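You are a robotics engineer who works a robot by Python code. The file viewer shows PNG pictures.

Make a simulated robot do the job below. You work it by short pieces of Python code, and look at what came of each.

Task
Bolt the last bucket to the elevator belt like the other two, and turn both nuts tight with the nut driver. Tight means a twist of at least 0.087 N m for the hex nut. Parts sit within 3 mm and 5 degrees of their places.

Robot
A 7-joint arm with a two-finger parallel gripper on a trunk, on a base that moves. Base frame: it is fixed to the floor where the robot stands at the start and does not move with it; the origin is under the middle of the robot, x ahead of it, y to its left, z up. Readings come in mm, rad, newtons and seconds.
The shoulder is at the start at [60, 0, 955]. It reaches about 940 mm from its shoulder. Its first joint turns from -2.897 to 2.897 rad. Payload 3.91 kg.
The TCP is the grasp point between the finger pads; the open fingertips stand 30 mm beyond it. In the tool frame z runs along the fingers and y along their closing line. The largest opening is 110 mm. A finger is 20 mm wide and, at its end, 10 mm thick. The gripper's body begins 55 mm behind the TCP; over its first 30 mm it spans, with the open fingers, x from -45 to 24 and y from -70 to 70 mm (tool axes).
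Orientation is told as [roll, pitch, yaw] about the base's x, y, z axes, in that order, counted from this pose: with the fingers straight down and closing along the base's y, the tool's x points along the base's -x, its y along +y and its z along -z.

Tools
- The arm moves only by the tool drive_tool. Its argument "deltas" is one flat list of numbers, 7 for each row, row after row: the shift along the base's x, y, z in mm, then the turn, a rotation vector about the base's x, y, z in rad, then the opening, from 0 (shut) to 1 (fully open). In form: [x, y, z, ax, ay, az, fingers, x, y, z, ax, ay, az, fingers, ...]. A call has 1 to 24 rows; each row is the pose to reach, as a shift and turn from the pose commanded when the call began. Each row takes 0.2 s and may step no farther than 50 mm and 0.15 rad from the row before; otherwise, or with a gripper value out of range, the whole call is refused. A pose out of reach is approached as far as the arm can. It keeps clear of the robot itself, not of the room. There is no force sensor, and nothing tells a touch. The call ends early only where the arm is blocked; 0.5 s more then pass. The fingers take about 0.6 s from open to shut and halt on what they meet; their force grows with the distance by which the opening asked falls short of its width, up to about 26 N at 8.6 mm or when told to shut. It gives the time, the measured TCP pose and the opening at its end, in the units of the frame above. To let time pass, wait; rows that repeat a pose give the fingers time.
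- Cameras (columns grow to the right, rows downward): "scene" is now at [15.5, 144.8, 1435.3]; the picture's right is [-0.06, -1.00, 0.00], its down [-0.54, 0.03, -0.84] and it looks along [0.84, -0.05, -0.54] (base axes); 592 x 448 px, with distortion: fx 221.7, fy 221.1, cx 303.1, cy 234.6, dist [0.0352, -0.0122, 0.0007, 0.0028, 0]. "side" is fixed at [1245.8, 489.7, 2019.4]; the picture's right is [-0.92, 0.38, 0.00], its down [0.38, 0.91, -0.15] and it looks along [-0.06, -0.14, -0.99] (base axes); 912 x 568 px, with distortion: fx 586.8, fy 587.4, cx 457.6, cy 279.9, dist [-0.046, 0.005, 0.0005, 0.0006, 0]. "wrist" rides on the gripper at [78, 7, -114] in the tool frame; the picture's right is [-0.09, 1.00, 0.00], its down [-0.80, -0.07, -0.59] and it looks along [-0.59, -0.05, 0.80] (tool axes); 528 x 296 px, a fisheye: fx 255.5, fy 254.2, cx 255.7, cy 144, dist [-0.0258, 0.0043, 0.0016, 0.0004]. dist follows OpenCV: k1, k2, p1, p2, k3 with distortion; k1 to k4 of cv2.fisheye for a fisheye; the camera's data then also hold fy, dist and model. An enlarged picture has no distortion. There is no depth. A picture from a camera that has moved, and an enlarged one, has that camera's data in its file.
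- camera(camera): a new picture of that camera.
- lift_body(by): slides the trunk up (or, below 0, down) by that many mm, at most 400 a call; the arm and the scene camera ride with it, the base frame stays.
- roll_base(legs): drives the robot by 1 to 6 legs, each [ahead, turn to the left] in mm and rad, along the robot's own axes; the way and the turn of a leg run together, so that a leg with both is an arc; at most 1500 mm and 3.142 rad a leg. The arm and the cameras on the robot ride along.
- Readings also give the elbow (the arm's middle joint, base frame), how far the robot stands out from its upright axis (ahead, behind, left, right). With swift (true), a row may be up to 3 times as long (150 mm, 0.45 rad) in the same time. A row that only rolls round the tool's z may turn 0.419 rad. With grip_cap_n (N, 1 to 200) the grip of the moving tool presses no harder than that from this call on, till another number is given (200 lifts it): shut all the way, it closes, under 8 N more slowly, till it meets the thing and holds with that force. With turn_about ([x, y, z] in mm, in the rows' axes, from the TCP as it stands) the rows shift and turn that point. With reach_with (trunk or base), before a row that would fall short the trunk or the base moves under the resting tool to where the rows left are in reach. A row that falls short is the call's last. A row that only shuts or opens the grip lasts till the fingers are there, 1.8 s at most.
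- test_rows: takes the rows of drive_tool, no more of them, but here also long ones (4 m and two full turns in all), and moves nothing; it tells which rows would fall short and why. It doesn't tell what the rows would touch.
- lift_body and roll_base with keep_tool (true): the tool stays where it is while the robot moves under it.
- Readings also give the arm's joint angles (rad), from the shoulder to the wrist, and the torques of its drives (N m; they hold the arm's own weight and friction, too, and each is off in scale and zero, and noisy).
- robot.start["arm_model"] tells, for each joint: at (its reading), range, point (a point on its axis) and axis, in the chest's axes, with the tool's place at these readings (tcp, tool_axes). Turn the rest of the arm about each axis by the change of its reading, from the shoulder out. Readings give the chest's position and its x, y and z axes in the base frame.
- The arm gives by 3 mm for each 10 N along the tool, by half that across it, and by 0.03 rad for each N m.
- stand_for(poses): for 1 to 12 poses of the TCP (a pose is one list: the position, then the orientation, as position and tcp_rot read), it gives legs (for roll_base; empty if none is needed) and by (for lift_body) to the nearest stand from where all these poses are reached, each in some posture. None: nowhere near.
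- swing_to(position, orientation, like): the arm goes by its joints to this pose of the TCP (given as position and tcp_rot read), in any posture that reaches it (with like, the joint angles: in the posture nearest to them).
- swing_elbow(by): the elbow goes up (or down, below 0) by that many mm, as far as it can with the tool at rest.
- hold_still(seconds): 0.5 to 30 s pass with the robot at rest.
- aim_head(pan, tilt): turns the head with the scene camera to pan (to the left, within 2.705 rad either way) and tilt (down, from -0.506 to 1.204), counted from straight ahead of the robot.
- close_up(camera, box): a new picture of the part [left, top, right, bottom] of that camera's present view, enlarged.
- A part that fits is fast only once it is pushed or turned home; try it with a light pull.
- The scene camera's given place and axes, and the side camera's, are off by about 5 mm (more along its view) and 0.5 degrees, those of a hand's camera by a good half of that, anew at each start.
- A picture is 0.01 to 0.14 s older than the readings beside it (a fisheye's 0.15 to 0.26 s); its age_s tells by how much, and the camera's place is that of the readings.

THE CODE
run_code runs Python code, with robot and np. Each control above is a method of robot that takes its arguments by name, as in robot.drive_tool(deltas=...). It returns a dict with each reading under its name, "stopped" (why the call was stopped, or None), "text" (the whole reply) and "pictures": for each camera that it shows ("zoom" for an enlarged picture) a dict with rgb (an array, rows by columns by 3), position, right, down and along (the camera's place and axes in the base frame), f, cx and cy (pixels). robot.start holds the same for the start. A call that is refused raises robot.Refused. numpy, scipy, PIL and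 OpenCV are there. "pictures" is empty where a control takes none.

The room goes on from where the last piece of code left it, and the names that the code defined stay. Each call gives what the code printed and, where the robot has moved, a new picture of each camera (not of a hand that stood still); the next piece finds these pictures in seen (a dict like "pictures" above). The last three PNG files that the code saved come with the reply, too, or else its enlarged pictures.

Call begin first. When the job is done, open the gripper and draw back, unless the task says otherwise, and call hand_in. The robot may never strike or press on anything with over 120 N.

Request:
begin()

```text
The code runs in /workdir/runs/start0.
t: 0.0
position: [371.0, 176.0, 1107.5]
tcp_rot: [0.001, 0.0, 0.0]
finger_gap: 109.9
joint angles: [-0.382, -0.08, 0.124, 1.827, 0.01, 1.395, 0.503]
joint torques: [-0.13, -8.77, 0.16, -7.38, 0.1, 0.1, -0.13]
elbow: [66.5, 7.6, 1335.0]
trunk travel left (down, up): [-400.0, 210.0]
robot x, y, heading: [-0.8, -3.0, -0.0]
stands out: [425.0, 250.0, 258.0, 258.0]
chest position: [0.6, -0.6, 954.5]
chest axes: [[1.0, 0.0, 0.0], [0.0, 1.0, -0.0001], [0.0, 0.0001, 1.0]]
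head pan, tilt: [-0.058, 0.572]
at 0 s; pictures: scene, wrist, side
```

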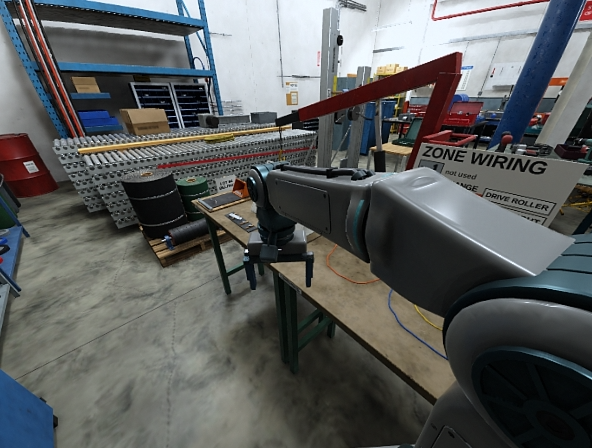

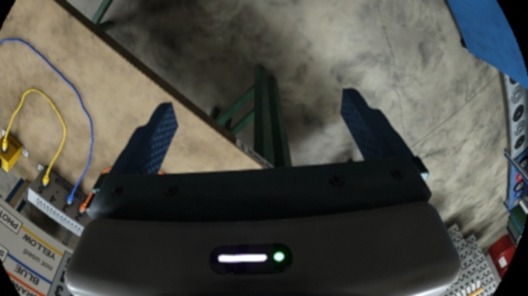

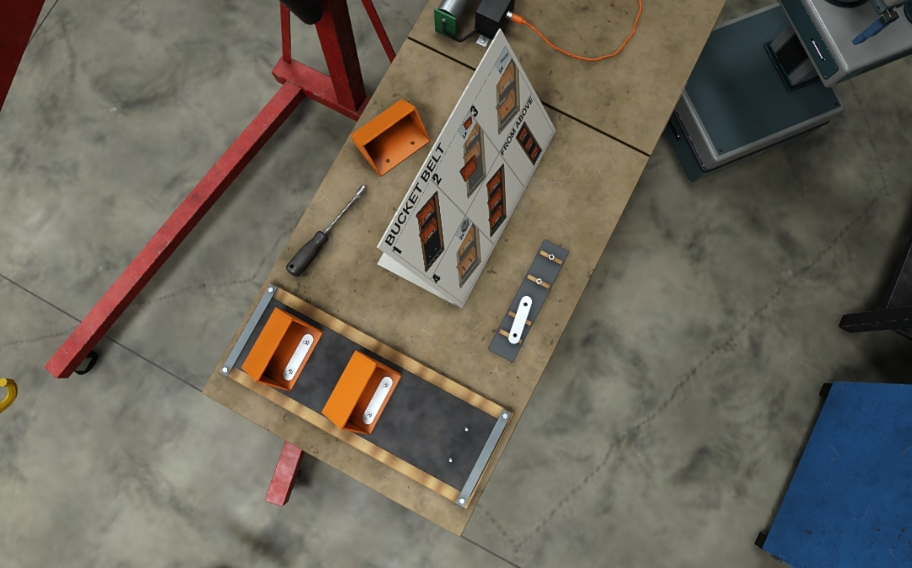

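```python
from PIL import Image
import cv2, json
print(robot.start.keys())
print({k:v for k,v in robot.start.items() if k not in('pictures','text')})
for k,v in robot.start['pictures'].items():
    print(k,{a:b for a,b in v.items() if a!='rgb'})
def cu(cam,box,name):
    r=robot.close_up(camera=cam,box=box)
    p=r['pictures']['zoom']
    Image.fromarray(p['rgb']).save(name)
    print(name,p['rgb'].shape,{a:b for a,b in p.items() if a!='rgb'})
    return p
z1=cu('side',[370,20,570,320],'z1.png')
z2=cu('side',[200,270,530,540],'z2.png')
z3=cu('side',[450,220,600,380],'z3.png')
```

```text
dict_keys(['stopped', 'text', 't', 'position', 'tcp_rot', 'finger_gap', 'joint angles', 'joint torques', 'elbow', 'trunk travel left (down, up)', 'robot x, y, heading', 'stands out', 'chest position', 'chest axes', 'head pan, tilt', 'pictures', 'arm_model'])
{'stopped': None, 't': 0.0, 'position': [371.0, 176.0, 1107.5], 'tcp_rot': [0.001, 0.0, 0.0], 'finger_gap': 109.9, 'joint angles': [-0.382, -0.08, 0.124, 1.827, 0.01, 1.395, 0.503], 'joint torques': [-0.13, -8.77, 0.16, -7.38, 0.1, 0.1, -0.13], 'elbow': [66.5, 7.6, 1335.0], 'trunk travel left (down, up)': [-400.0, 210.0], 'robot x, y, heading': [-0.8, -3.0, -0.0], 'stands out': [425.0, 250.0, 258.0, 258.0], 'chest position': [0.6, -0.6, 954.5], 'chest axes': [[1.0, 0.0, 0.0], [0.0, 1.0, -0.0001], [0.0, 0.0001, 1.0]], 'head pan, tilt': [-0.058, 0.572], 'arm_model': {'at': [-0.38188, -0.08063, 0.12322, 1.82684, 0.01012, 1.39469, 0.50283], 'range': [[-2.86234, 2.86234], [-1.46608, 2.05949], [-2.56563, 2.56563], [0.03491, 2.56563], [-2.86234, 2.86234], [-2.00713, 2.00713], [-3.00197, 3.00197]], 'point': [[60.0, -0.1, -159.9], [60.0, -0.1, 0.1], [51.5, -3.6, 113.7], [64.5, 6.7, 381.9], [166.8, 63.3, 399.5], [372.1, 176.2, 357.8], [372.1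, 176.3, 287.8]], 'axis': [[0.0, 0.0001, -1.0], [-0.3726, 0.928, 0.0001], [-0.0748, -0.0302, 0.9967], [-0.4834, 0.8753, -0.0098], [0.8627, 0.4745, -0.175], [-0.4819, 0.8762, 0.0001], [0.0, 0.0002, -1.0]], 'slides': [False, False, False, False, False, False, False], 'tcp': [372.1, 176.3, 152.8], 'tool_axes': [[-1.0, 0.0, 0.0], [0.0, 1.0, 0.0002], [0.0, 0.0002, -1.0]]}}
scene {'position': array([  15.5,  144.8, 1435.3]), 'right': array([-5.800e-02, -9.983e-01,  1.000e-04]), 'down': array([-0.5406,  0.0313, -0.8407]), 'along': array([ 0.8393, -0.0488, -0.5415]), 'f': 221.7, 'cx': 303.1, 'cy': 234.6, 'fy': 221.1, 'dist': array([ 0.0352, -0.0122,  0.0007,  0.0028,  0.    ]), 'model': 'radial', 'age_s': 0.113}
wrist {'position': array([ 294. ,  183.8, 1221.2]), 'right': array([ 8.740e-02,  9.962e-01, -5.000e-04]), 'down': array([ 0.8008, -0.0699,  0.5948]), 'along': array([ 0.5925, -0.0523, -0.8039]), 'f': 255.5, 'cx': 255.7, 'cy': 144.0, 'fy': 254.2, 'dist': array([-0.0258,  0.0043,  0.0016,  0.0004]), 'model': 'fisheye', 'age_s': 0.194}
side {'position': array([1245.8,  489.7, 2019.4]), 'right': array([-0.9239,  0.3826,  0.    ]), 'down': array([ 0.3783,  0.9136, -0.1488]), 'along': array([-0.0569, -0.1375, -0.9889]), 'f': 586.8, 'cx': 457.6, 'cy': 279.9, 'fy': 587.4, 'dist': array([-0.046 ,  0.005 ,  0.0005,  0.0006,  0.    ]), 'model': 'radial', 'age_s': 0.127}
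z1.png (572, 912, 3) {'position': array([1245.8,  489.7, 2019.4]), 'right': array([-0.9239,  0.3826,  0.    ]), 'down': array([ 0.3783,  0.9136, -0.1488]), 'along': array([-0.0569, -0.1375, -0.9889]), 'f': 1108.0, 'cx': 432.4, 'cy': 495.7, 'age_s': 0.127}
z2.png (572, 912, 3) {'position': array([1245.8,  489.7, 2019.4]), 'right': array([-0.9239,  0.3826,  0.    ]), 'down': array([ 0.3783,  0.9136, -0.1488]), 'along': array([-0.0569, -0.1375, -0.9889]), 'f': 1222.0, 'cx': 653.1, 'cy': 20.9, 'age_s': 0.127}
z3.png (572, 912, 3) {'position': array([1245.8,  489.7, 2019.4]), 'right': array([-0.9239,  0.3826,  0.    ]), 'down': array([ 0.3783,  0.9136, -0.1488]), 'along': array([-0.0569, -0.1375, -0.9889]), 'f': 2092.3, 'cx': 214.7, 'cy': 213.9, 'age_s': 0.127}
at 0 s; pictures: z1.png, z2.png, z3.png
```

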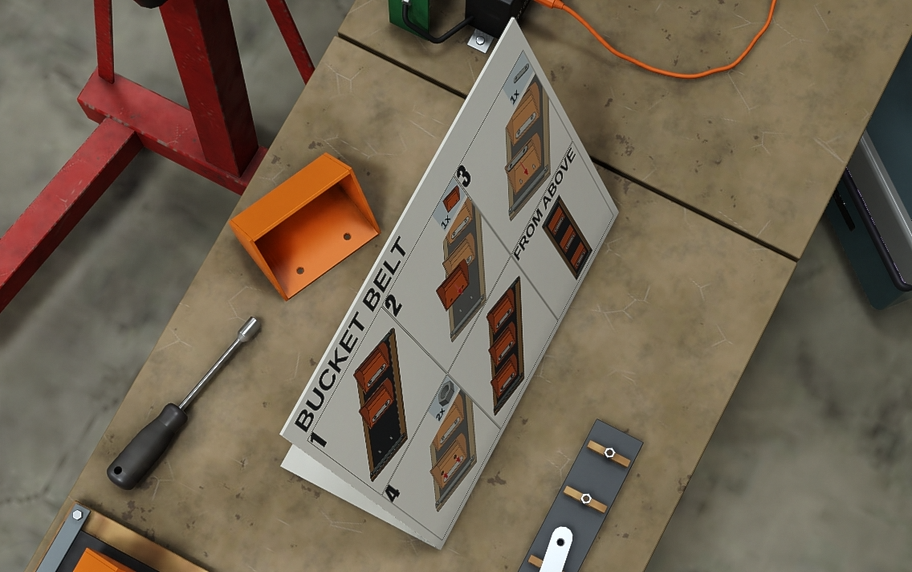

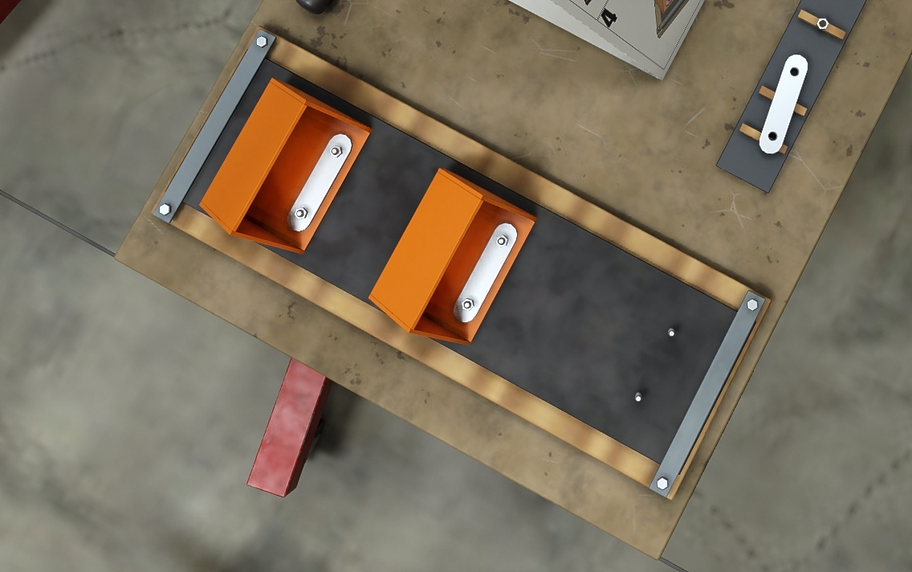

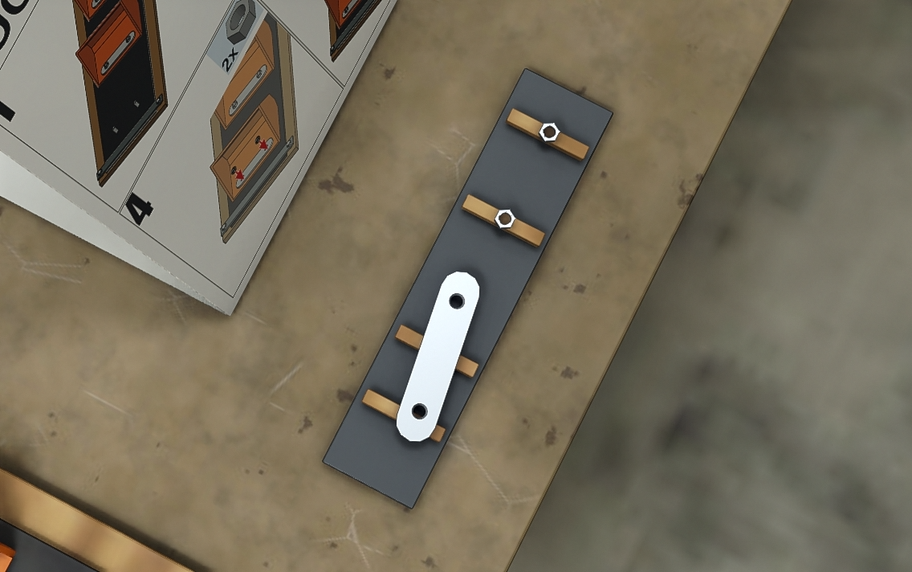

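```python
z1=cu('side',[380,160,530,310],'z1.png')
z2=cu('side',[430,40,570,200],'z2.png')
z3=cu('side',[270,80,440,290],'z3.png')
```

```text
z1.png (572, 912, 3) {'position': array([1245.8,  489.7, 2019.4]), 'right': array([-0.9239,  0.3826,  0.    ]), 'down': array([ 0.3783,  0.9136, -0.1488]), 'along': array([-0.0569, -0.1375, -0.9889]), 'f': 2232.3, 'cx': 465.9, 'cy': 457.0, 'age_s': 0.127}
z2.png (572, 912, 3) {'position': array([1245.8,  489.7, 2019.4]), 'right': array([-0.9239,  0.3826,  0.    ]), 'down': array([ 0.3783,  0.9136, -0.1488]), 'along': array([-0.0569, -0.1375, -0.9889]), 'f': 2069.4, 'cx': 305.1, 'cy': 853.5, 'age_s': 0.127}
z3.png (572, 912, 3) {'position': array([1245.8,  489.7, 2019.4]), 'right': array([-0.9239,  0.3826,  0.    ]), 'down': array([ 0.3783,  0.9136, -0.1488]), 'along': array([-0.0569, -0.1375, -0.9889]), 'f': 1581.3, 'cx': 735.2, 'cy': 544.2, 'age_s': 0.127}
at 0 s; pictures: z1.png, z2.png, z3.png
```

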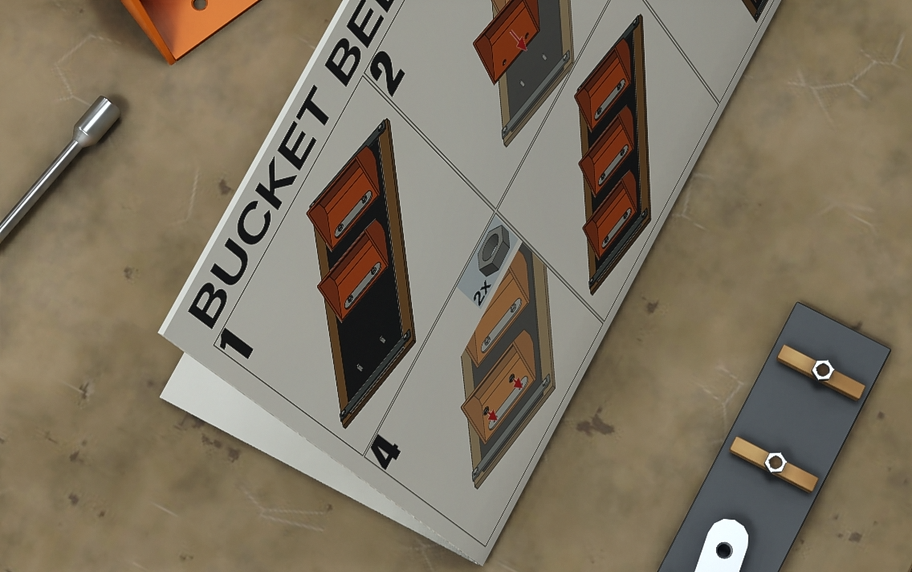

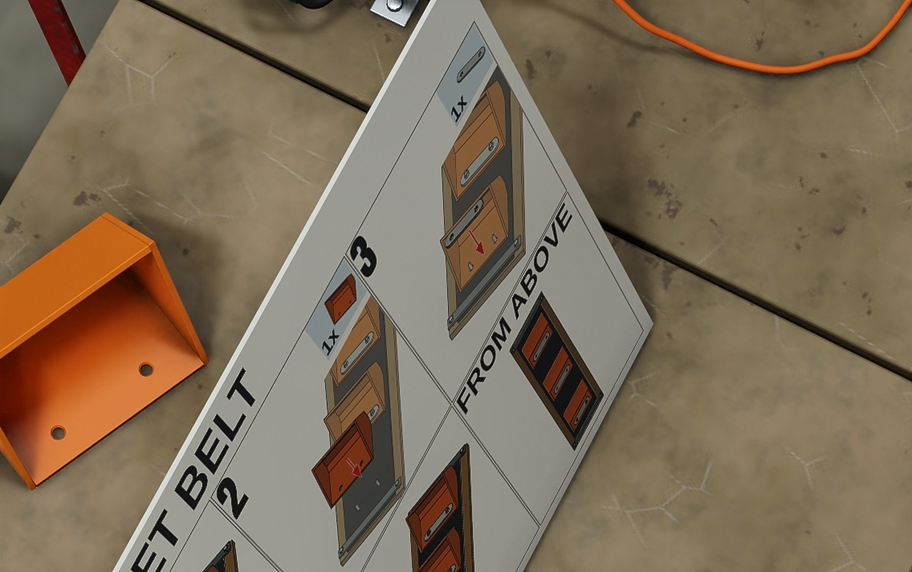

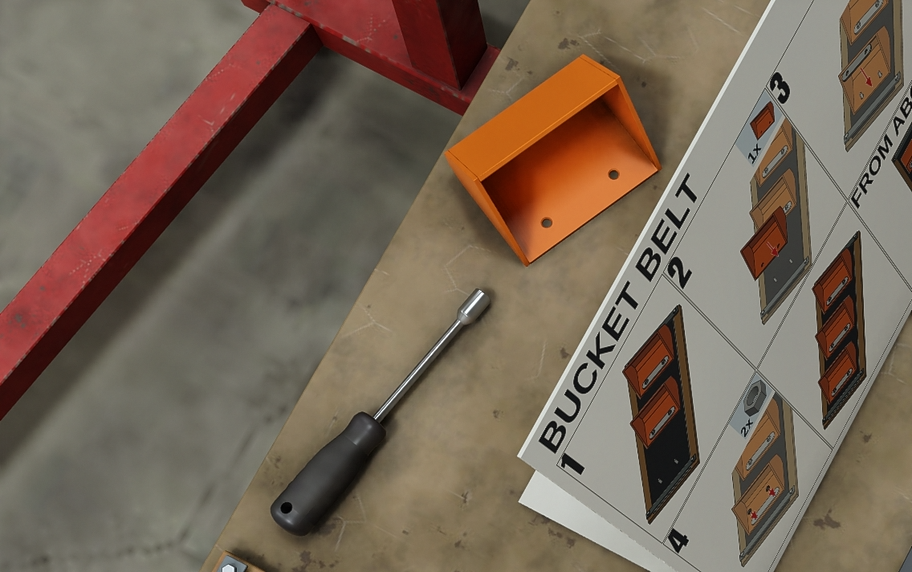

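```python
from scipy.spatial.transform import Rotation as Rot
np.set_printoptions(precision=2,suppress=True,linewidth=160)
def Kof(p): return np.array([[p['f'],0,p['cx']],[0,p.get('fy',p['f']),p['cy']],[0,0,1.]])
def Rcam(p):
    M=np.array([p['right'],p['down'],p['along']],float).T
    u,s,vt=np.linalg.svd(M); return u@vt
def ray(p,uv):
    uv=np.array(uv,float).reshape(1,1,2); K=Kof(p)
    m=p.get('model')
    if m=='fisheye': n=cv2.fisheye.undistortPoints(uv,K,np.array(p['dist'],float)).ravel()
    elif m=='radial': n=cv2.undistortPoints(uv,K,np.array(p['dist'],float)).ravel()
    else: n=np.array([(uv[0,0,0]-p['cx'])/p['f'],(uv[0,0,1]-p['cy'])/p.get('fy',p['f'])])
    d=Rcam(p)@np.array([n[0],n[1],1.]); return np.array(p['position'],float),d/np.linalg.norm(d)
def onz(p,uv,z):
    o,d=ray(p,uv); return o+d*(z-o[2])/d[2]
def proj(p,X):
    X=np.array(X,float).reshape(-1,3); c=(X-p['position'])@Rcam(p); K=Kof(p); m=p.get('model')
    if m=='fisheye': uv=cv2.fisheye.projectPoints(c.reshape(-1,1,3),np.zeros(3),np.zeros(3),K,np.array(p['dist'],float))[0]
    elif m=='radial': uv=cv2.projectPoints(c.reshape(-1,1,3),np.zeros(3),np.zeros(3),K,np.array(p['dist'],float))[0]
    else: uv=np.stack([K[0,0]*c[:,0]/c[:,2]+K[0,2],K[1,1]*c[:,1]/c[:,2]+K[1,2]],1)
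    uv=uv.reshape(-1,2); return uv[0] if len(uv)==1 else uv
def tri(*obs):
    A=np.zeros((3,3));b=np.zeros(3);rs=[]
    for p,uv in obs:
        o,d=ray(p,uv);M=np.eye(3)-np.outer(d,d);A+=M;b+=M@o;rs.append((o,M))
    X=np.linalg.solve(A,b); return X,np.array([np.linalg.norm(M@(X-o)) for o,M in rs])
def cu(cam,box,name=None):
    r=robot.close_up(camera=cam,box=[float(b) for b in box])
    p=r['pictures']['zoom']
    if name: Image.fromarray(p['rgb']).save(name)
    return p
side0=robot.start['pictures']['side']
s1=cu('scene',[170,160,290,250],'z1.png')
s2=cu('side',[200,270,530,540])
for z in (700,750,800):
    print(z,[onz(side0,uv,z)[:2] for uv in [(462,535),(203,392),(650,157),(466,429),(451,460),(390,140),(305,255),(540,281)]])
```

```text
700 [array([1373.27,  821.83]), array([1792.11,  322.18]), array([637.37, 208.94]), array([1279.39,  618.84]), array([1335.09,  667.44]), array([1189.74,  -64.13]), array([1471.59,  118.73]), array([997.65, 380.29])]
750 [array([1368.44,  809.24]), array([1771.4 ,  328.52]), array([660.43, 219.58]), array([1278.12,  613.94]), array([1331.7,  660.7]), array([1191.87,  -43.15]), array([1463.03,  132.79]), array([1007.06,  384.43])]
800 [array([1363.61,  796.66]), array([1750.7 ,  334.87]), array([683.49, 230.22]), array([1276.84,  609.05]), array([1328.32,  653.97]), array([1193.99,  -22.16]), array([1454.48,  146.85]), array([1016.46,  388.58])]
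at 0 s; pictures: z1.png
```

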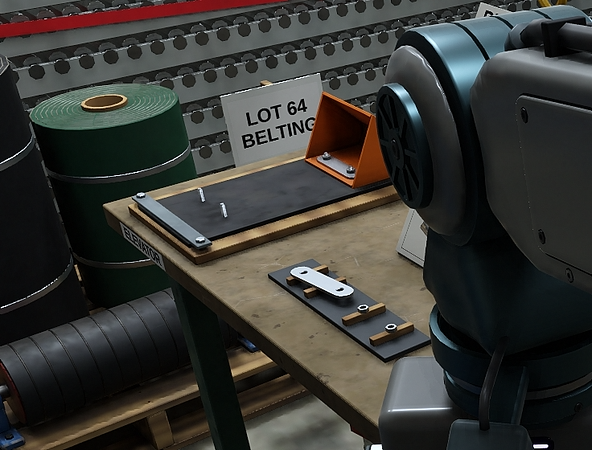

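```python
print(tri((s1,(103,204)),(s2,(659,558))))
print('clampbolt',tri((s1,(141,194)),(s2,(662,483))))
print('clampbolt',tri((s1,(201,240)),(s2,(752,304))))
print('stud',tri((s1,(201,189)),(s2,(638,398))))
print('stud',tri((s1,(222,204)),(s2,(672,333))))
s3=cu('side',[450,220,600,380])
print('nut',tri((s1,(363,307)),(s3,(505,218))))
print('nut',tri((s1,(391,326)),(s3,(549,131))))
print('mat',tri((s1,(267,274)),(s3,(411,508))))
print(robot.start['text'])
```

```text
(array([1362.84,  782.71,  849.93]), array([2.03, 2.03]))
clampbolt (array([1333.36,  718.72,  874.98]), array([1.86, 1.86]))
clampbolt (array([1197.01,  605.86,  874.24]), array([1.56, 1.56]))
stud (array([1324.71,  640.91,  883.4 ]), array([2.27, 2.27]))
stud (array([1274.37,  600.65,  884.59]), array([1.59, 1.59]))
nut (array([1032.  ,  393.1 ,  871.36]), array([0.74, 0.74]))
nut (array([989.68, 357.84, 872.07]), array([0.49, 0.49]))
mat (array([1141.83,  520.05,  856.38]), array([0.57, 0.57]))
t: 0.0
position: [371.0, 176.0, 1107.5]
tcp_rot: [0.001, 0.0, 0.0]
finger_gap: 109.9
joint angles: [-0.382, -0.08, 0.124, 1.827, 0.01, 1.395, 0.503]
joint torques: [-0.13, -8.77, 0.16, -7.38, 0.1, 0.1, -0.13]
elbow: [66.5, 7.6, 1335.0]
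trunk travel left (down, up): [-400.0, 210.0]
robot x, y, heading: [-0.8, -3.0, -0.0]
stands out: [425.0, 250.0, 258.0, 258.0]
chest position: [0.6, -0.6, 954.5]
chest axes: [[1.0, 0.0, 0.0], [0.0, 1.0, -0.0001], [0.0, 0.0001, 1.0]]
head pan, tilt: [-0.058, 0.572]
at 0 s; pictures: 010_zoom.png
```

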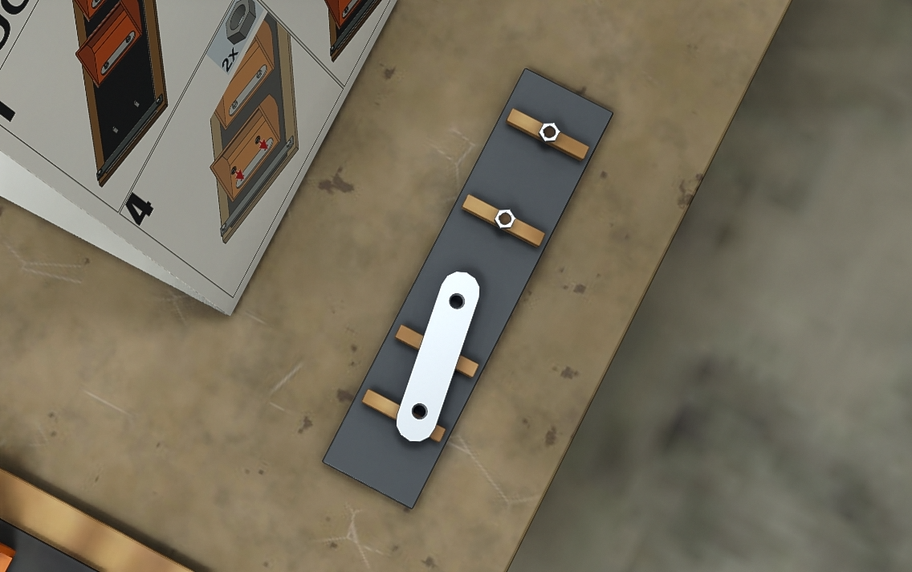

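```python
A=onz(side0,(462,535),850);B=onz(side0,(650,157),850);C=onz(side0,(203,392),850)
print(A,B,C)
e=(A-B)/np.linalg.norm(A-B);print(e,np.degrees(np.arctan2(e[1],e[0])))
f=(C-A);print(np.linalg.norm(f),np.degrees(np.arctan2(f[1],f[0])))
for nm,uv,z in [('blue',(829,384),800),('blue2',(762,545),800),('blue',(829,384),300),('blue2',(762,545),300),('black',(840,322),50),('base',(695,180),100),('redleg',(280,500),80)]:
    print(nm,z,onz(side0,uv,z))
r=robot.aim_head(pan=0.7,tilt=0.7)
Image.fromarray(r['pictures']['scene']['rgb']).save('z1.png') if 'scene' in r['pictures'] else print(r['pictures'].keys())
```

```text
[1358.78  784.07  850.  ] [706.54 240.86 850.  ] [1730.    341.22  850.  ]
[0.77 0.64 0.  ] 39.78931321601449
577.8582224463624 -50.02839341824566
blue 800 [544.31 818.58 800.  ]
blue2 800 [ 817.18 1049.75  800.  ]
blue 300 [256.67 953.43 300.  ]
blue2 300 [ 641.44 1279.39  300.  ]
black 50 [-20.2  850.17  50.  ]
base 100 [252.1  214.28 100.  ]
redleg 80 [1930.65  659.15   80.  ]
dict_keys([])
at 2 s; pictures: scene, wrist, side
```

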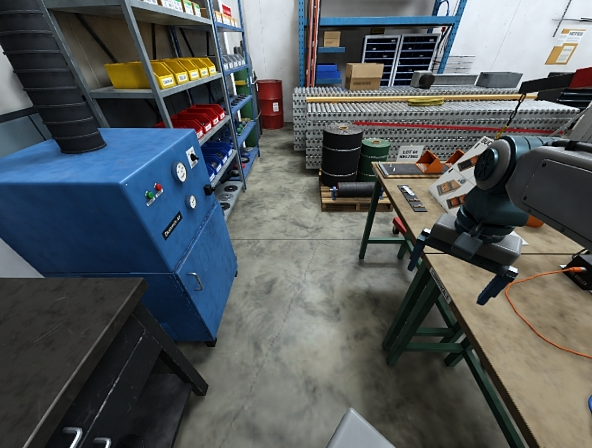

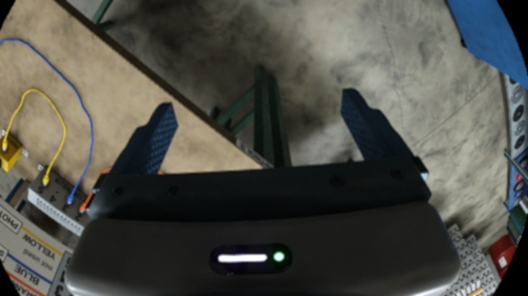

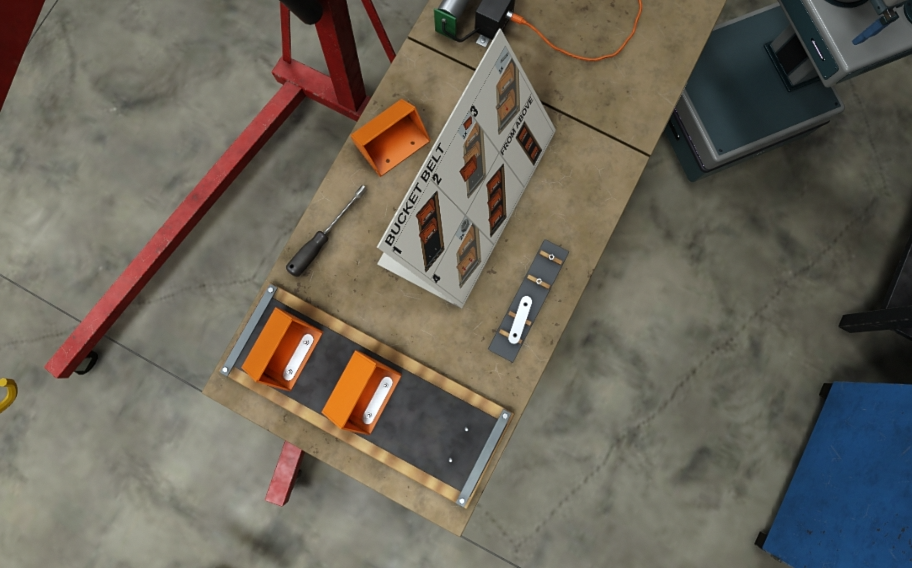

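```python
sc=seen['scene']
TA=np.array([1358.8,784.1,0]);ang=np.radians(-50.15)
TD=np.array([np.cos(ang),np.sin(ang),0]);TW=np.array([-np.sin(ang),np.cos(ang),0]);TZ=np.array([0,0,1.])
RT=np.array([TD,TW,TZ]).T
def toT(X): return (np.array(X,float)-TA)@RT
def frT(x): return TA+RT@np.array(x,float)
for nm,uv in [('bluefoot',(212,346)),('bluefoot2',(236,277)),('blackfoot',(200,394)),('pallet',(322,211)),('pallet',(390,211)),('leg',(361,259)),('leg',(390,365)),('leg',(384,350))]:
    X=onz(sc,uv,0);print(nm,X,toT(X))
X,e=tri((sc,(122,181)),(side0,(829,384)));print(X,e,toT(X))
X,e=tri((sc,(193,130)),(side0,(762,545)));print(X,e,toT(X))
X,e=tri((sc,(214,341)),(side0,(829,384)));print(X,e,toT(X))
X,e=tri((sc,(237,268)),(side0,(762,545)));print(X,e,toT(X))
X=onz(sc,(148,281),850);print('blacktop',X,toT(X))
print(toT([0,0,0]))
c=cu('scene',[330,110,500,240],'z1.png')
c2=cu('scene',[60,100,300,400],'z2.png')
```

```text
bluefoot [  96.81 1037.34    0.  ] [-1003.08  -806.59     0.  ]
bluefoot2 [ 523.15 1368.79   -0.  ] [-984.35 -266.89   -0.  ]
blackfoot [-81.56 867.19   0.  ] [ -986.74 -1052.56     0.  ]
pallet [1742.35 1403.66    0.  ] [-229.88  691.47    0.  ]
pallet [2235.68  815.47    0.  ] [537.8 693.3   0. ]
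leg [1355.98  694.43    0.  ] [ 67.03 -59.63   0.  ]
leg [707.06 153.43   0.  ] [  66.56 -904.48    0.  ]
leg [763.21 214.9    0.  ] [  55.35 -821.98    0.  ]
[331.66 905.47 970.11] [285.11 285.11] [-751.35 -710.79  970.11]
[ 664.06 1123.94 1023.54] [255.21 255.21] [-706.08 -315.61 1023.54]
[ 116.78 1019.5    57.72] [0.79 0.79] [-976.58 -802.68   57.72]
[ 559.75 1385.85   65.73] [1.14 1.14] [-973.99 -227.86   65.73]
blacktop [ 15.93 876.77 850.  ] [-931.63 -971.57  850.  ]
[ -268.72 -1545.62     0.  ]
at 2 s; pictures: z1.png, z2.png
```

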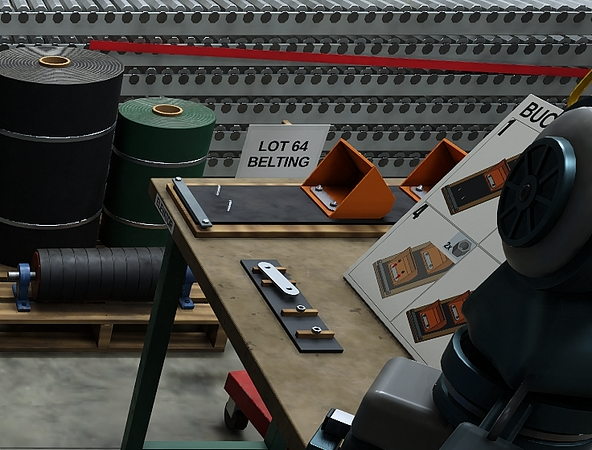

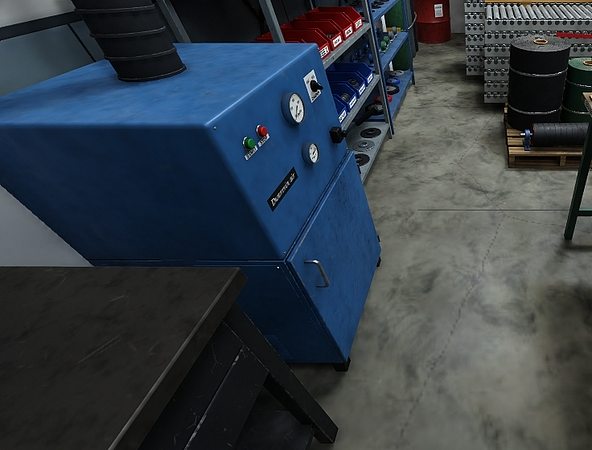

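```python
X,e=tri((c,(529,94)),(side0,(378,246)));print('tent top',X,e,toT(X))
print('tent top2',toT(onz(side0,(501,29),X[2])))
for uv in [(461,307),(555,130),(377,265)]: print('tent foot',toT(onz(side0,uv,850)))
for nm,a,b in [('lipL',(341,139),(415,333)),('lipR',(374,165),(481,198)),('backL',(302,187),(470,344)),('backR',(331,217),(537,218)),('knR',(394,203),(440,168))]:
    X,e=tri((c,a),(s2,b));print(nm,toT(X),e)
print(robot.start['arm_model'])
```

```text
tent top [1288.3   270.88 1118.03] [3.85 3.85] [ 348.84 -382.99 1118.03]
tent top2 [ 349.49 -805.64 1118.03]
tent foot [ 203.85 -385.88  850.  ]
tent foot [ 201.75 -808.83  850.  ]
tent foot [ 394.06 -382.5   850.  ]
lipL [283.18 -87.1  956.68] [0.89 0.89]
lipR [ 285.72 -211.11  959.25] [1.66 1.66]
backL [244.16 -86.84 872.04] [0.88 0.88]
backR [ 243.5  -214.99  874.12] [0.38 0.38]
knR [ 339.95 -213.95  897.84] [1.3 1.3]
{'at': [-0.38188, -0.08063, 0.12322, 1.82684, 0.01012, 1.39469, 0.50283], 'range': [[-2.86234, 2.86234], [-1.46608, 2.05949], [-2.56563, 2.56563], [0.03491, 2.56563], [-2.86234, 2.86234], [-2.00713, 2.00713], [-3.00197, 3.00197]], 'point': [[60.0, -0.1, -159.9], [60.0, -0.1, 0.1], [51.5, -3.6, 113.7], [64.5, 6.7, 381.9], [166.8, 63.3, 399.5], [372.1, 176.2, 357.8], [372.1, 176.3, 287.8]], 'axis': [[0.0, 0.0001, -1.0], [-0.3726, 0.928, 0.0001], [-0.0748, -0.0302, 0.9967], [-0.4834, 0.8753, -0.0098], [0.8627, 0.4745, -0.175], [-0.4819, 0.8762, 0.0001], [0.0, 0.0002, -1.0]], 'slides': [False, False, False, False, False, False, False], 'tcp': [372.1, 176.3, 152.8], 'tool_axes': [[-1.0, 0.0, 0.0], [0.0, 1.0, 0.0002], [0.0, 0.0002, -1.0]]}
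at 2 s; pictures: none, as the robot has not moved
```

```python
def show(r):
    print({k:r[k] for k in ('t','stopped','position','tcp_rot','finger_gap','joint angles','joint torques','robot x, y, heading','trunk travel left (down, up)','elbow','stands out') if k in r})
r=robot.lift_body(by=200);show(r)
r=robot.roll_base(legs=[[0,np.radians(50)],[1120,0],[0,np.radians(-100.15)]]);show(r)
print(toT([*r['robot x, y, heading'][:2],0]))
r=robot.aim_head(pan=0.0,tilt=0.9)
```

```text
{'t': 4.4, 'stopped': None, 'position': [372.2, 176.0, 1307.2], 'tcp_rot': [0.001, 0.0, 0.0], 'finger_gap': 109.9, 'joint angles': [-0.382, -0.08, 0.124, 1.829, 0.01, 1.393, 0.504], 'joint torques': [0.06, -9.65, 0.37, -7.62, 0.1, 0.15, -0.16], 'robot x, y, heading': [-0.8, -3.0, -0.0], 'trunk travel left (down, up)': [-600.0, 10.0], 'elbow': [63.5, 5.2, 1538.4], 'stands out': [425.0, 250.0, 284.0, 258.0]}
{'t': 16.6, 'stopped': None, 'position': [1086.8, 694.5, 1306.9], 'tcp_rot': [-0.001, 0.0, -0.849], 'finger_gap': 109.9, 'joint angles': [-0.38, -0.082, 0.124, 1.827, 0.01, 1.395, 0.503], 'joint torques': [-0.05, -9.5, 0.32, -7.21, 0.01, 0.04, -0.16], 'robot x, y, heading': [713.2, 861.4, -0.848], 'trunk travel left (down, up)': [-600.0, 10.0], 'elbow': [756.4, 812.2, 1536.1], 'stands out': [424.0, 252.0, 284.0, 258.0]}
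[-473.03 -446.11    0.  ]
at 18 s; pictures: scene, wrist, side
```

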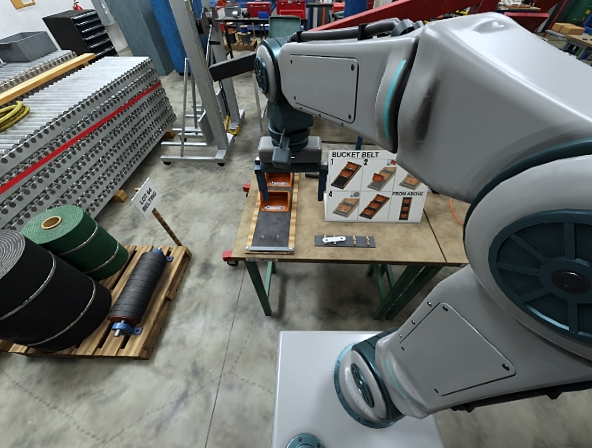

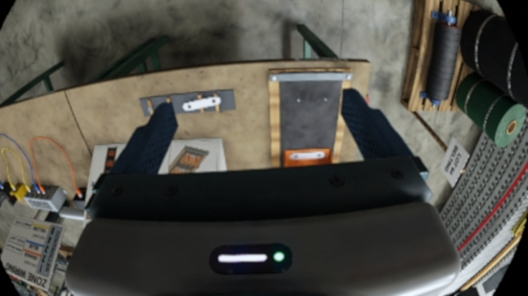

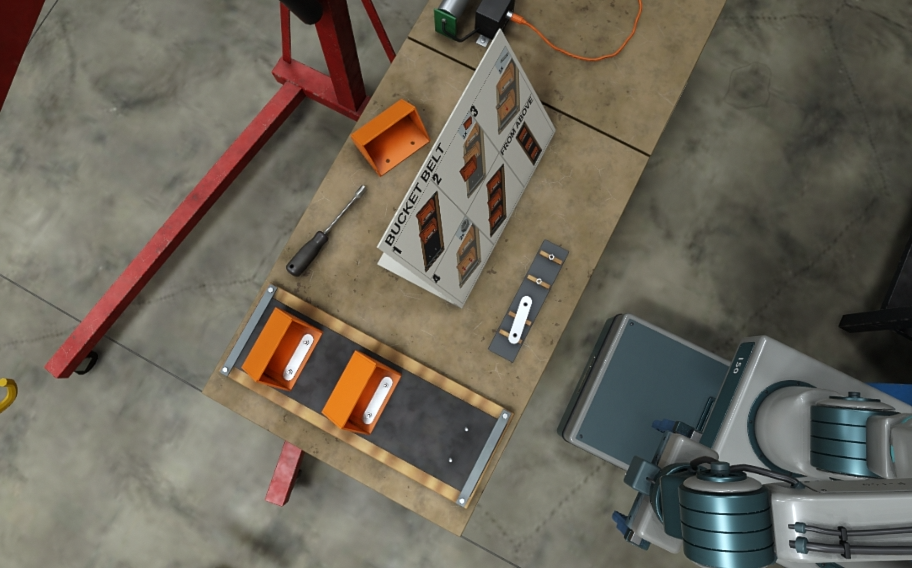

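```python
a1=cu('scene',[320,140,430,228],'z1.png')
a2=cu('scene',[225,170,325,260],'z2.png')
a3=cu('scene',[300,210,390,270],'z3.png')
sc=seen['scene']
print(toT(onz(sc,(280,331),990)),toT(onz(sc,(380,332),990)))
X,e=tri((sc,(280,331)),(seen['side'],(688,560)));print(toT(X),e)
for z in (980,1000): print(toT(onz(seen['side'],(764,337),z)))
```

```text
[-313.09 -235.13  990.  ] [-307.25 -495.94  990.  ]
[-320.88 -206.45 1022.14] [31.91 31.91]
[-306.32 -576.8   980.  ]
[-297.47 -571.   1000.  ]
at 18 s; pictures: z1.png, z2.png, z3.png
```

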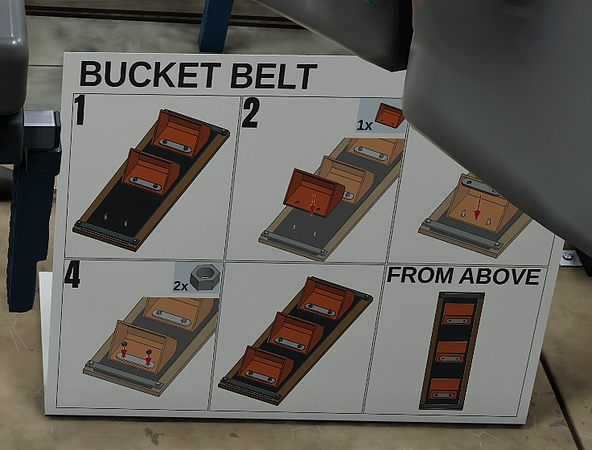

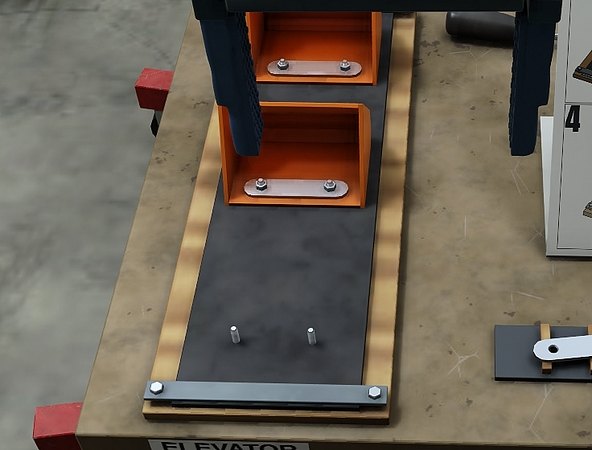

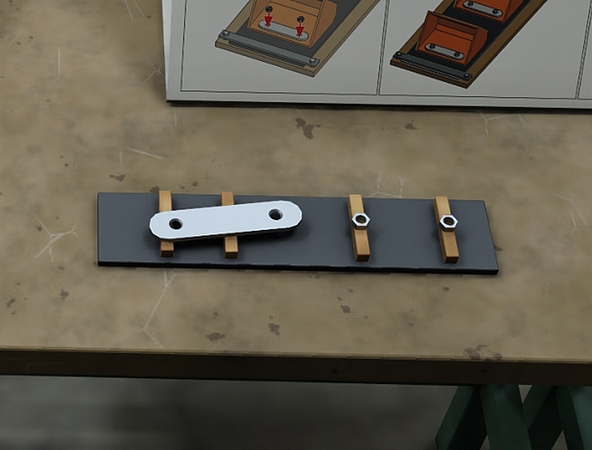

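```python
R0=np.diag([-1.,1,-1])
def Rof(rpy): return Rot.from_euler('xyz',rpy).as_matrix()@R0
def rpyof(R): return Rot.from_matrix(R@R0.T).as_euler('xyz')
def rv(v): return Rot.from_rotvec(v).as_matrix()
def RTool(yaw=0,pitch=0,roll=0):
    # degrees, in the table frame
    return RT@Rot.from_euler('xyz',np.radians([roll,pitch,yaw])).as_matrix()@R0
class S: pass
st=S(); st.log=[]
def upd(r,sync=False):
    st.r=r; st.p=np.array(r['position']); st.R=Rof(r['tcp_rot']); st.q=np.array(r['joint angles']); st.tau=np.array(r['joint torques']); st.gap=r['finger_gap']
    if sync or r.get('stopped'): st.cp=st.p.copy(); st.cR=st.R.copy()
    if r.get('stopped'): print('STOPPED',r['stopped'])
    return r
def eulT(R): return np.degrees(Rot.from_matrix(RT.T@R@R0.T).as_euler('xyz'))
def state():
    print('t',st.r['t'],'pT',toT(st.p),'cmd',toT(st.cp),'rpy',eulT(st.R),'cmd',eulT(st.cR),'gap',st.gap,'\n q',st.q,'tau',st.tau,'trunk',st.r['trunk travel left (down, up)'])
st.g=1.0
def rows_to(p,R,step,astep):
    dp=p-st.cp; dr=Rot.from_matrix(R@st.cR.T).as_rotvec()
    n=max(1,int(np.ceil(np.linalg.norm(dp)/step-1e-9)),int(np.ceil(np.linalg.norm(dr)/astep-1e-9)))
    return [(st.cp+dp*i/n, rv(dr*i/n)@st.cR) for i in range(1,n+1)]
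def send(poses,g=None,**kw):
    # poses: list of (p,R) or (p,R,g) in the base frame
    if g is not None: st.g=g
    for i in range(0,len(poses),24):
        ch=poses[i:i+24]; d=[]; prev=np.zeros(3)
        for w in ch:
            v=Rot.from_matrix(w[1]@st.cR.T).as_rotvec()
            a=np.linalg.norm(v)
            if a>1e-6:
                v2=v*(a-2*np.pi)/a
                if np.linalg.norm(v2-prev)<np.linalg.norm(v-prev): v=v2
            prev=v
            if len(w)>2: st.g=w[2]
            d+=[*(w[0]-st.cp),*v,st.g]
        r=robot.drive_tool(deltas=[float(x) for x in d],**kw)
        st.cp=ch[-1][0].copy(); st.cR=ch[-1][1].copy(); upd(r)
        if r['stopped']: print(r['text'][:600]); return r
    return r
def go(pT=None,R=None,g=None,step=35,astep=0.12,**kw):
    p=st.cp if pT is None else frT(pT); R=st.cR if R is None else R
    return send(rows_to(p,R,step,astep),g,**kw)
def rel(dT,R=None,**kw): return go(toT(st.cp)+np.array(dT,float),R,**kw)
def grip(mm,n=1,**kw): return send([(st.cp,st.cR)]*n,g=mm/110.,**kw)
def test(pT,R):
    d=[*(frT(pT)-st.cp),*Rot.from_matrix(R@st.cR.T).as_rotvec(),st.g]
    return robot.test_rows(deltas=[float(x) for x in d])['text']
def cam(c): return robot.camera(camera=c)['pictures'][c]
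AM=robot.start['arm_model']
def fk(q,r=None):
    r=r or st.r
    T=np.eye(4);pts=[]
    for i in range(7):
        a=np.array(AM['axis'][i]);a/=np.linalg.norm(a);p=np.array(AM['point'][i]);Ri=rv(a*(q[i]-AM['at'][i]))
        pts.append((T@[*p,1])[:3])
        M=np.eye(4);M[:3,:3]=Ri;M[:3,3]=p-Ri@p;T=T@M
    pts.append((T@[*AM['tcp'],1])[:3])
    C=np.array(r['chest axes']).T;o=np.array(r['chest position'])
    return np.array(pts)@C.T+o, C@T[:3,:3]@np.array(AM['tool_axes']).T
upd(robot.hold_still(seconds=0.5),True);state()
print(toT(fk(st.q)[0]))
print(test([70,-150,1030],RTool()))
r=go([70,-150,1030],RTool());state();print(r['text']);print(r['pictures'].keys())
```

```text
t 18.6 pT [-105.49 -266.38 1306.9 ] cmd [-105.49 -266.38 1306.9 ] rpy [-0.06  0.    1.51] cmd [-0.06  0.    1.51] gap 109.9 
 q [-0.38 -0.08  0.12  1.83  0.01  1.4   0.5 ] tau [ 0.11 -9.04  0.23 -7.25  0.09  0.07 -0.18] trunk [-600.0, 10.0]
[[-411.85 -449.32  995.  ]
 [-411.85 -449.3  1155.  ]
 [-420.41 -453.05 1268.59]
 [-408.02 -442.52 1536.81]
 [-307.18 -383.4  1554.54]
 [-104.71 -265.42 1513.11]
 [-104.64 -265.32 1443.11]
 [-104.52 -265.32 1308.11]]
every row is in reach
t 21.1 pT [  68.49 -148.6  1030.2 ] cmd [  70. -150. 1030.] rpy [-0.06  0.11 -0.1 ] cmd [0. 0. 0.] gap 109.9 
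 q [-0.45  0.69  0.12  1.55 -0.09  0.91  0.62] tau [  0.21 -22.51   0.96  -6.23   0.11  -0.05  -0.19] trunk [-600.0, 10.0]
t: 21.1
position: [1288.6, 636.3, 1030.2]
tcp_rot: [-0.001, 0.002, -0.877]
finger_gap: 109.9
joint angles: [-0.452, 0.693, 0.115, 1.553, -0.091, 0.906, 0.623]
joint torques: [0.21, -22.51, 0.96, -6.23, 0.11, -0.05, -0.19]
elbow: [1003.8, 711.1, 1417.9]
joints allow a turn about the tool's z of: [3.142, -4.189]
trunk travel left (down, up): [-600.0, 10.0]
robot x, y, heading: [713.2, 861.4, -0.848]
stands out: [609.0, 252.0, 358.0, 258.0]
chest position: [710.0, 857.7, 1154.9]
chest axes: [[0.6606, -0.7508, 0.0004], [0.7508, 0.6606, 0.0001], [-0.0004, 0.0003, 1.0]]
head pan, tilt: [0.0, 0.902]
dict_keys([])
at 21 s; pictures: scene, wrist, side
```

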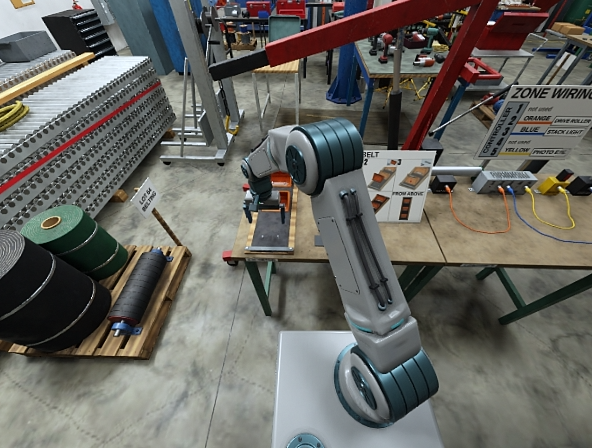

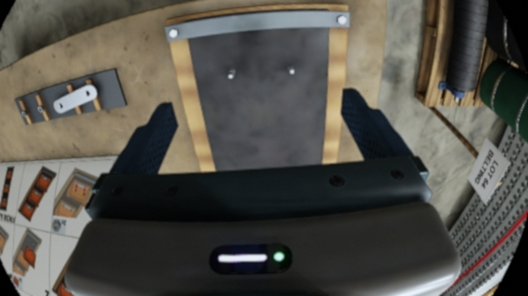

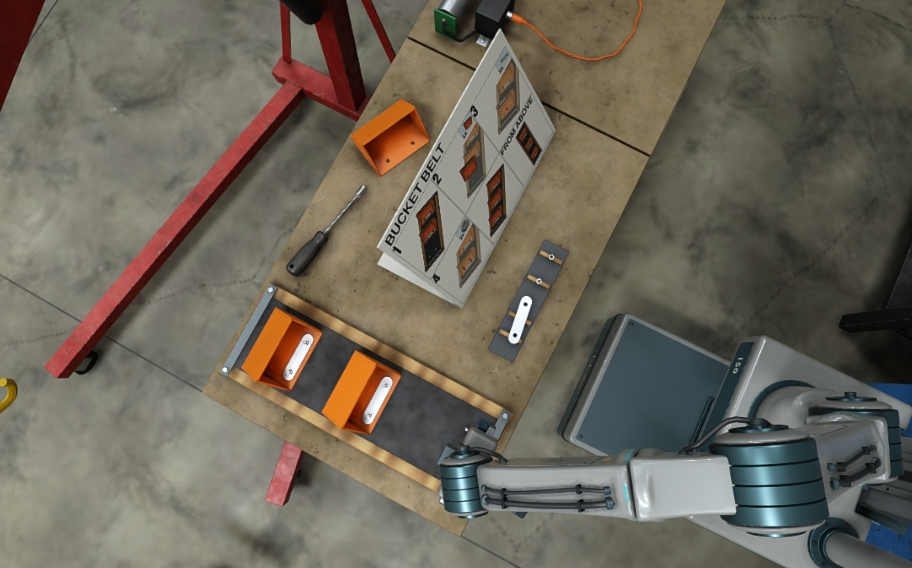

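```python
def wcam():
    # nominal wrist camera at the commanded pose
    p=dict(W0); p['position']=st.cp+st.cR@WP; M=st.cR@WR
    p['right'],p['down'],p['along']=M[:,0],M[:,1],M[:,2]; return p
w=robot.start['pictures']['wrist'];Rs=Rof(robot.start['tcp_rot'])
W0={k:v for k,v in w.items() if k!='rgb'}
WP=Rs.T@(w['position']-np.array(robot.start['position']));WR=Rs.T@Rcam(w)
print(WP,WR)
def wz(XT,half=44,name=None):
    uv=proj(wcam(),frT(XT)); hh=half*296/528
    u=np.clip(uv[0],half,528-half);v=np.clip(uv[1],hh,296-hh)
    p=cu('wrist',[u-half,v-hh,u+half,v+hh],name)
    p['cp']=st.cp.copy();p['cR']=st.cR.copy();p['mp']=st.p.copy();p['mR']=st.R.copy()
    return p
go([88,-150,950],RTool());state()
robot.hold_still(seconds=0.5)
p=wz([88,-150,884],80,'z1.png');print({k:v for k,v in p.items() if k!='rgb'},p['rgb'].shape)
print(wcam())
w1=p
go([200,-150,1000],RTool());state()
robot.hold_still(seconds=0.5)
w2=wz([262,-150,884],110,'z2.png')
w3=wz([262,-118,884],44,'z3.png')
```

```text
[  77.      7.91 -113.69] [[-0.09 -0.8  -0.59]
 [ 1.   -0.07 -0.05]
 [ 0.   -0.59  0.8 ]]
t 22.3 pT [  85.62 -148.05  949.5 ] cmd [  88. -150.  950.] rpy [ 0.06  0.11 -0.1 ] cmd [0. 0. 0.] gap 109.9 
 q [-0.45  0.85  0.1   1.51 -0.1   0.78  0.61] tau [ -0.51 -24.62   1.13  -5.69   0.06  -0.01  -0.11] trunk [-600.0, 10.0]
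{'position': array([1255.4,  687.3, 1062.6]), 'right': array([ 0.82,  0.57, -0.  ]), 'down': array([ 0.46, -0.66,  0.59]), 'along': array([ 0.34, -0.49, -0.81]), 'f': 761.6, 'cx': 268.2, 'cy': 455.7, 'age_s': 0.2, 'cp': array([1300.03,  620.42,  950.  ]), 'cR': array([[-0.64,  0.77, -0.  ],
       [ 0.77,  0.64,  0.  ],
       [-0.  ,  0.  , -1.  ]]), 'mp': array([1300. ,  623.5,  949.5]), 'mR': array([[-0.64,  0.77, -0.  ],
       [ 0.77,  0.64,  0.  ],
       [ 0.  ,  0.  , -1.  ]])} (528, 528, 3)
{'position': array([1256.77,  684.61, 1063.69]), 'right': array([ 0.82,  0.57, -0.  ]), 'down': array([ 0.46, -0.66,  0.59]), 'along': array([ 0.34, -0.49, -0.8 ]), 'f': 255.5, 'cx': 255.7, 'cy': 144.0, 'fy': 254.2, 'dist': array([-0.03,  0.  ,  0.  ,  0.  ]), 'model': 'fisheye', 'age_s': 0.194}
t 24.0 pT [ 197.09 -148.09  998.7 ] cmd [ 200. -150. 1000.] rpy [ 0.11  0.46 -0.1 ] cmd [0. 0. 0.] gap 109.9 
 q [-0.39  1.04  0.1   0.96 -0.09  1.15  0.5 ] tau [  0.37 -27.52   0.79  -6.62   0.03   0.    -0.19] trunk [-600.0, 10.0]
at 25 s; pictures: scene, wrist, side, z1.png, z2.png, z3.png
```

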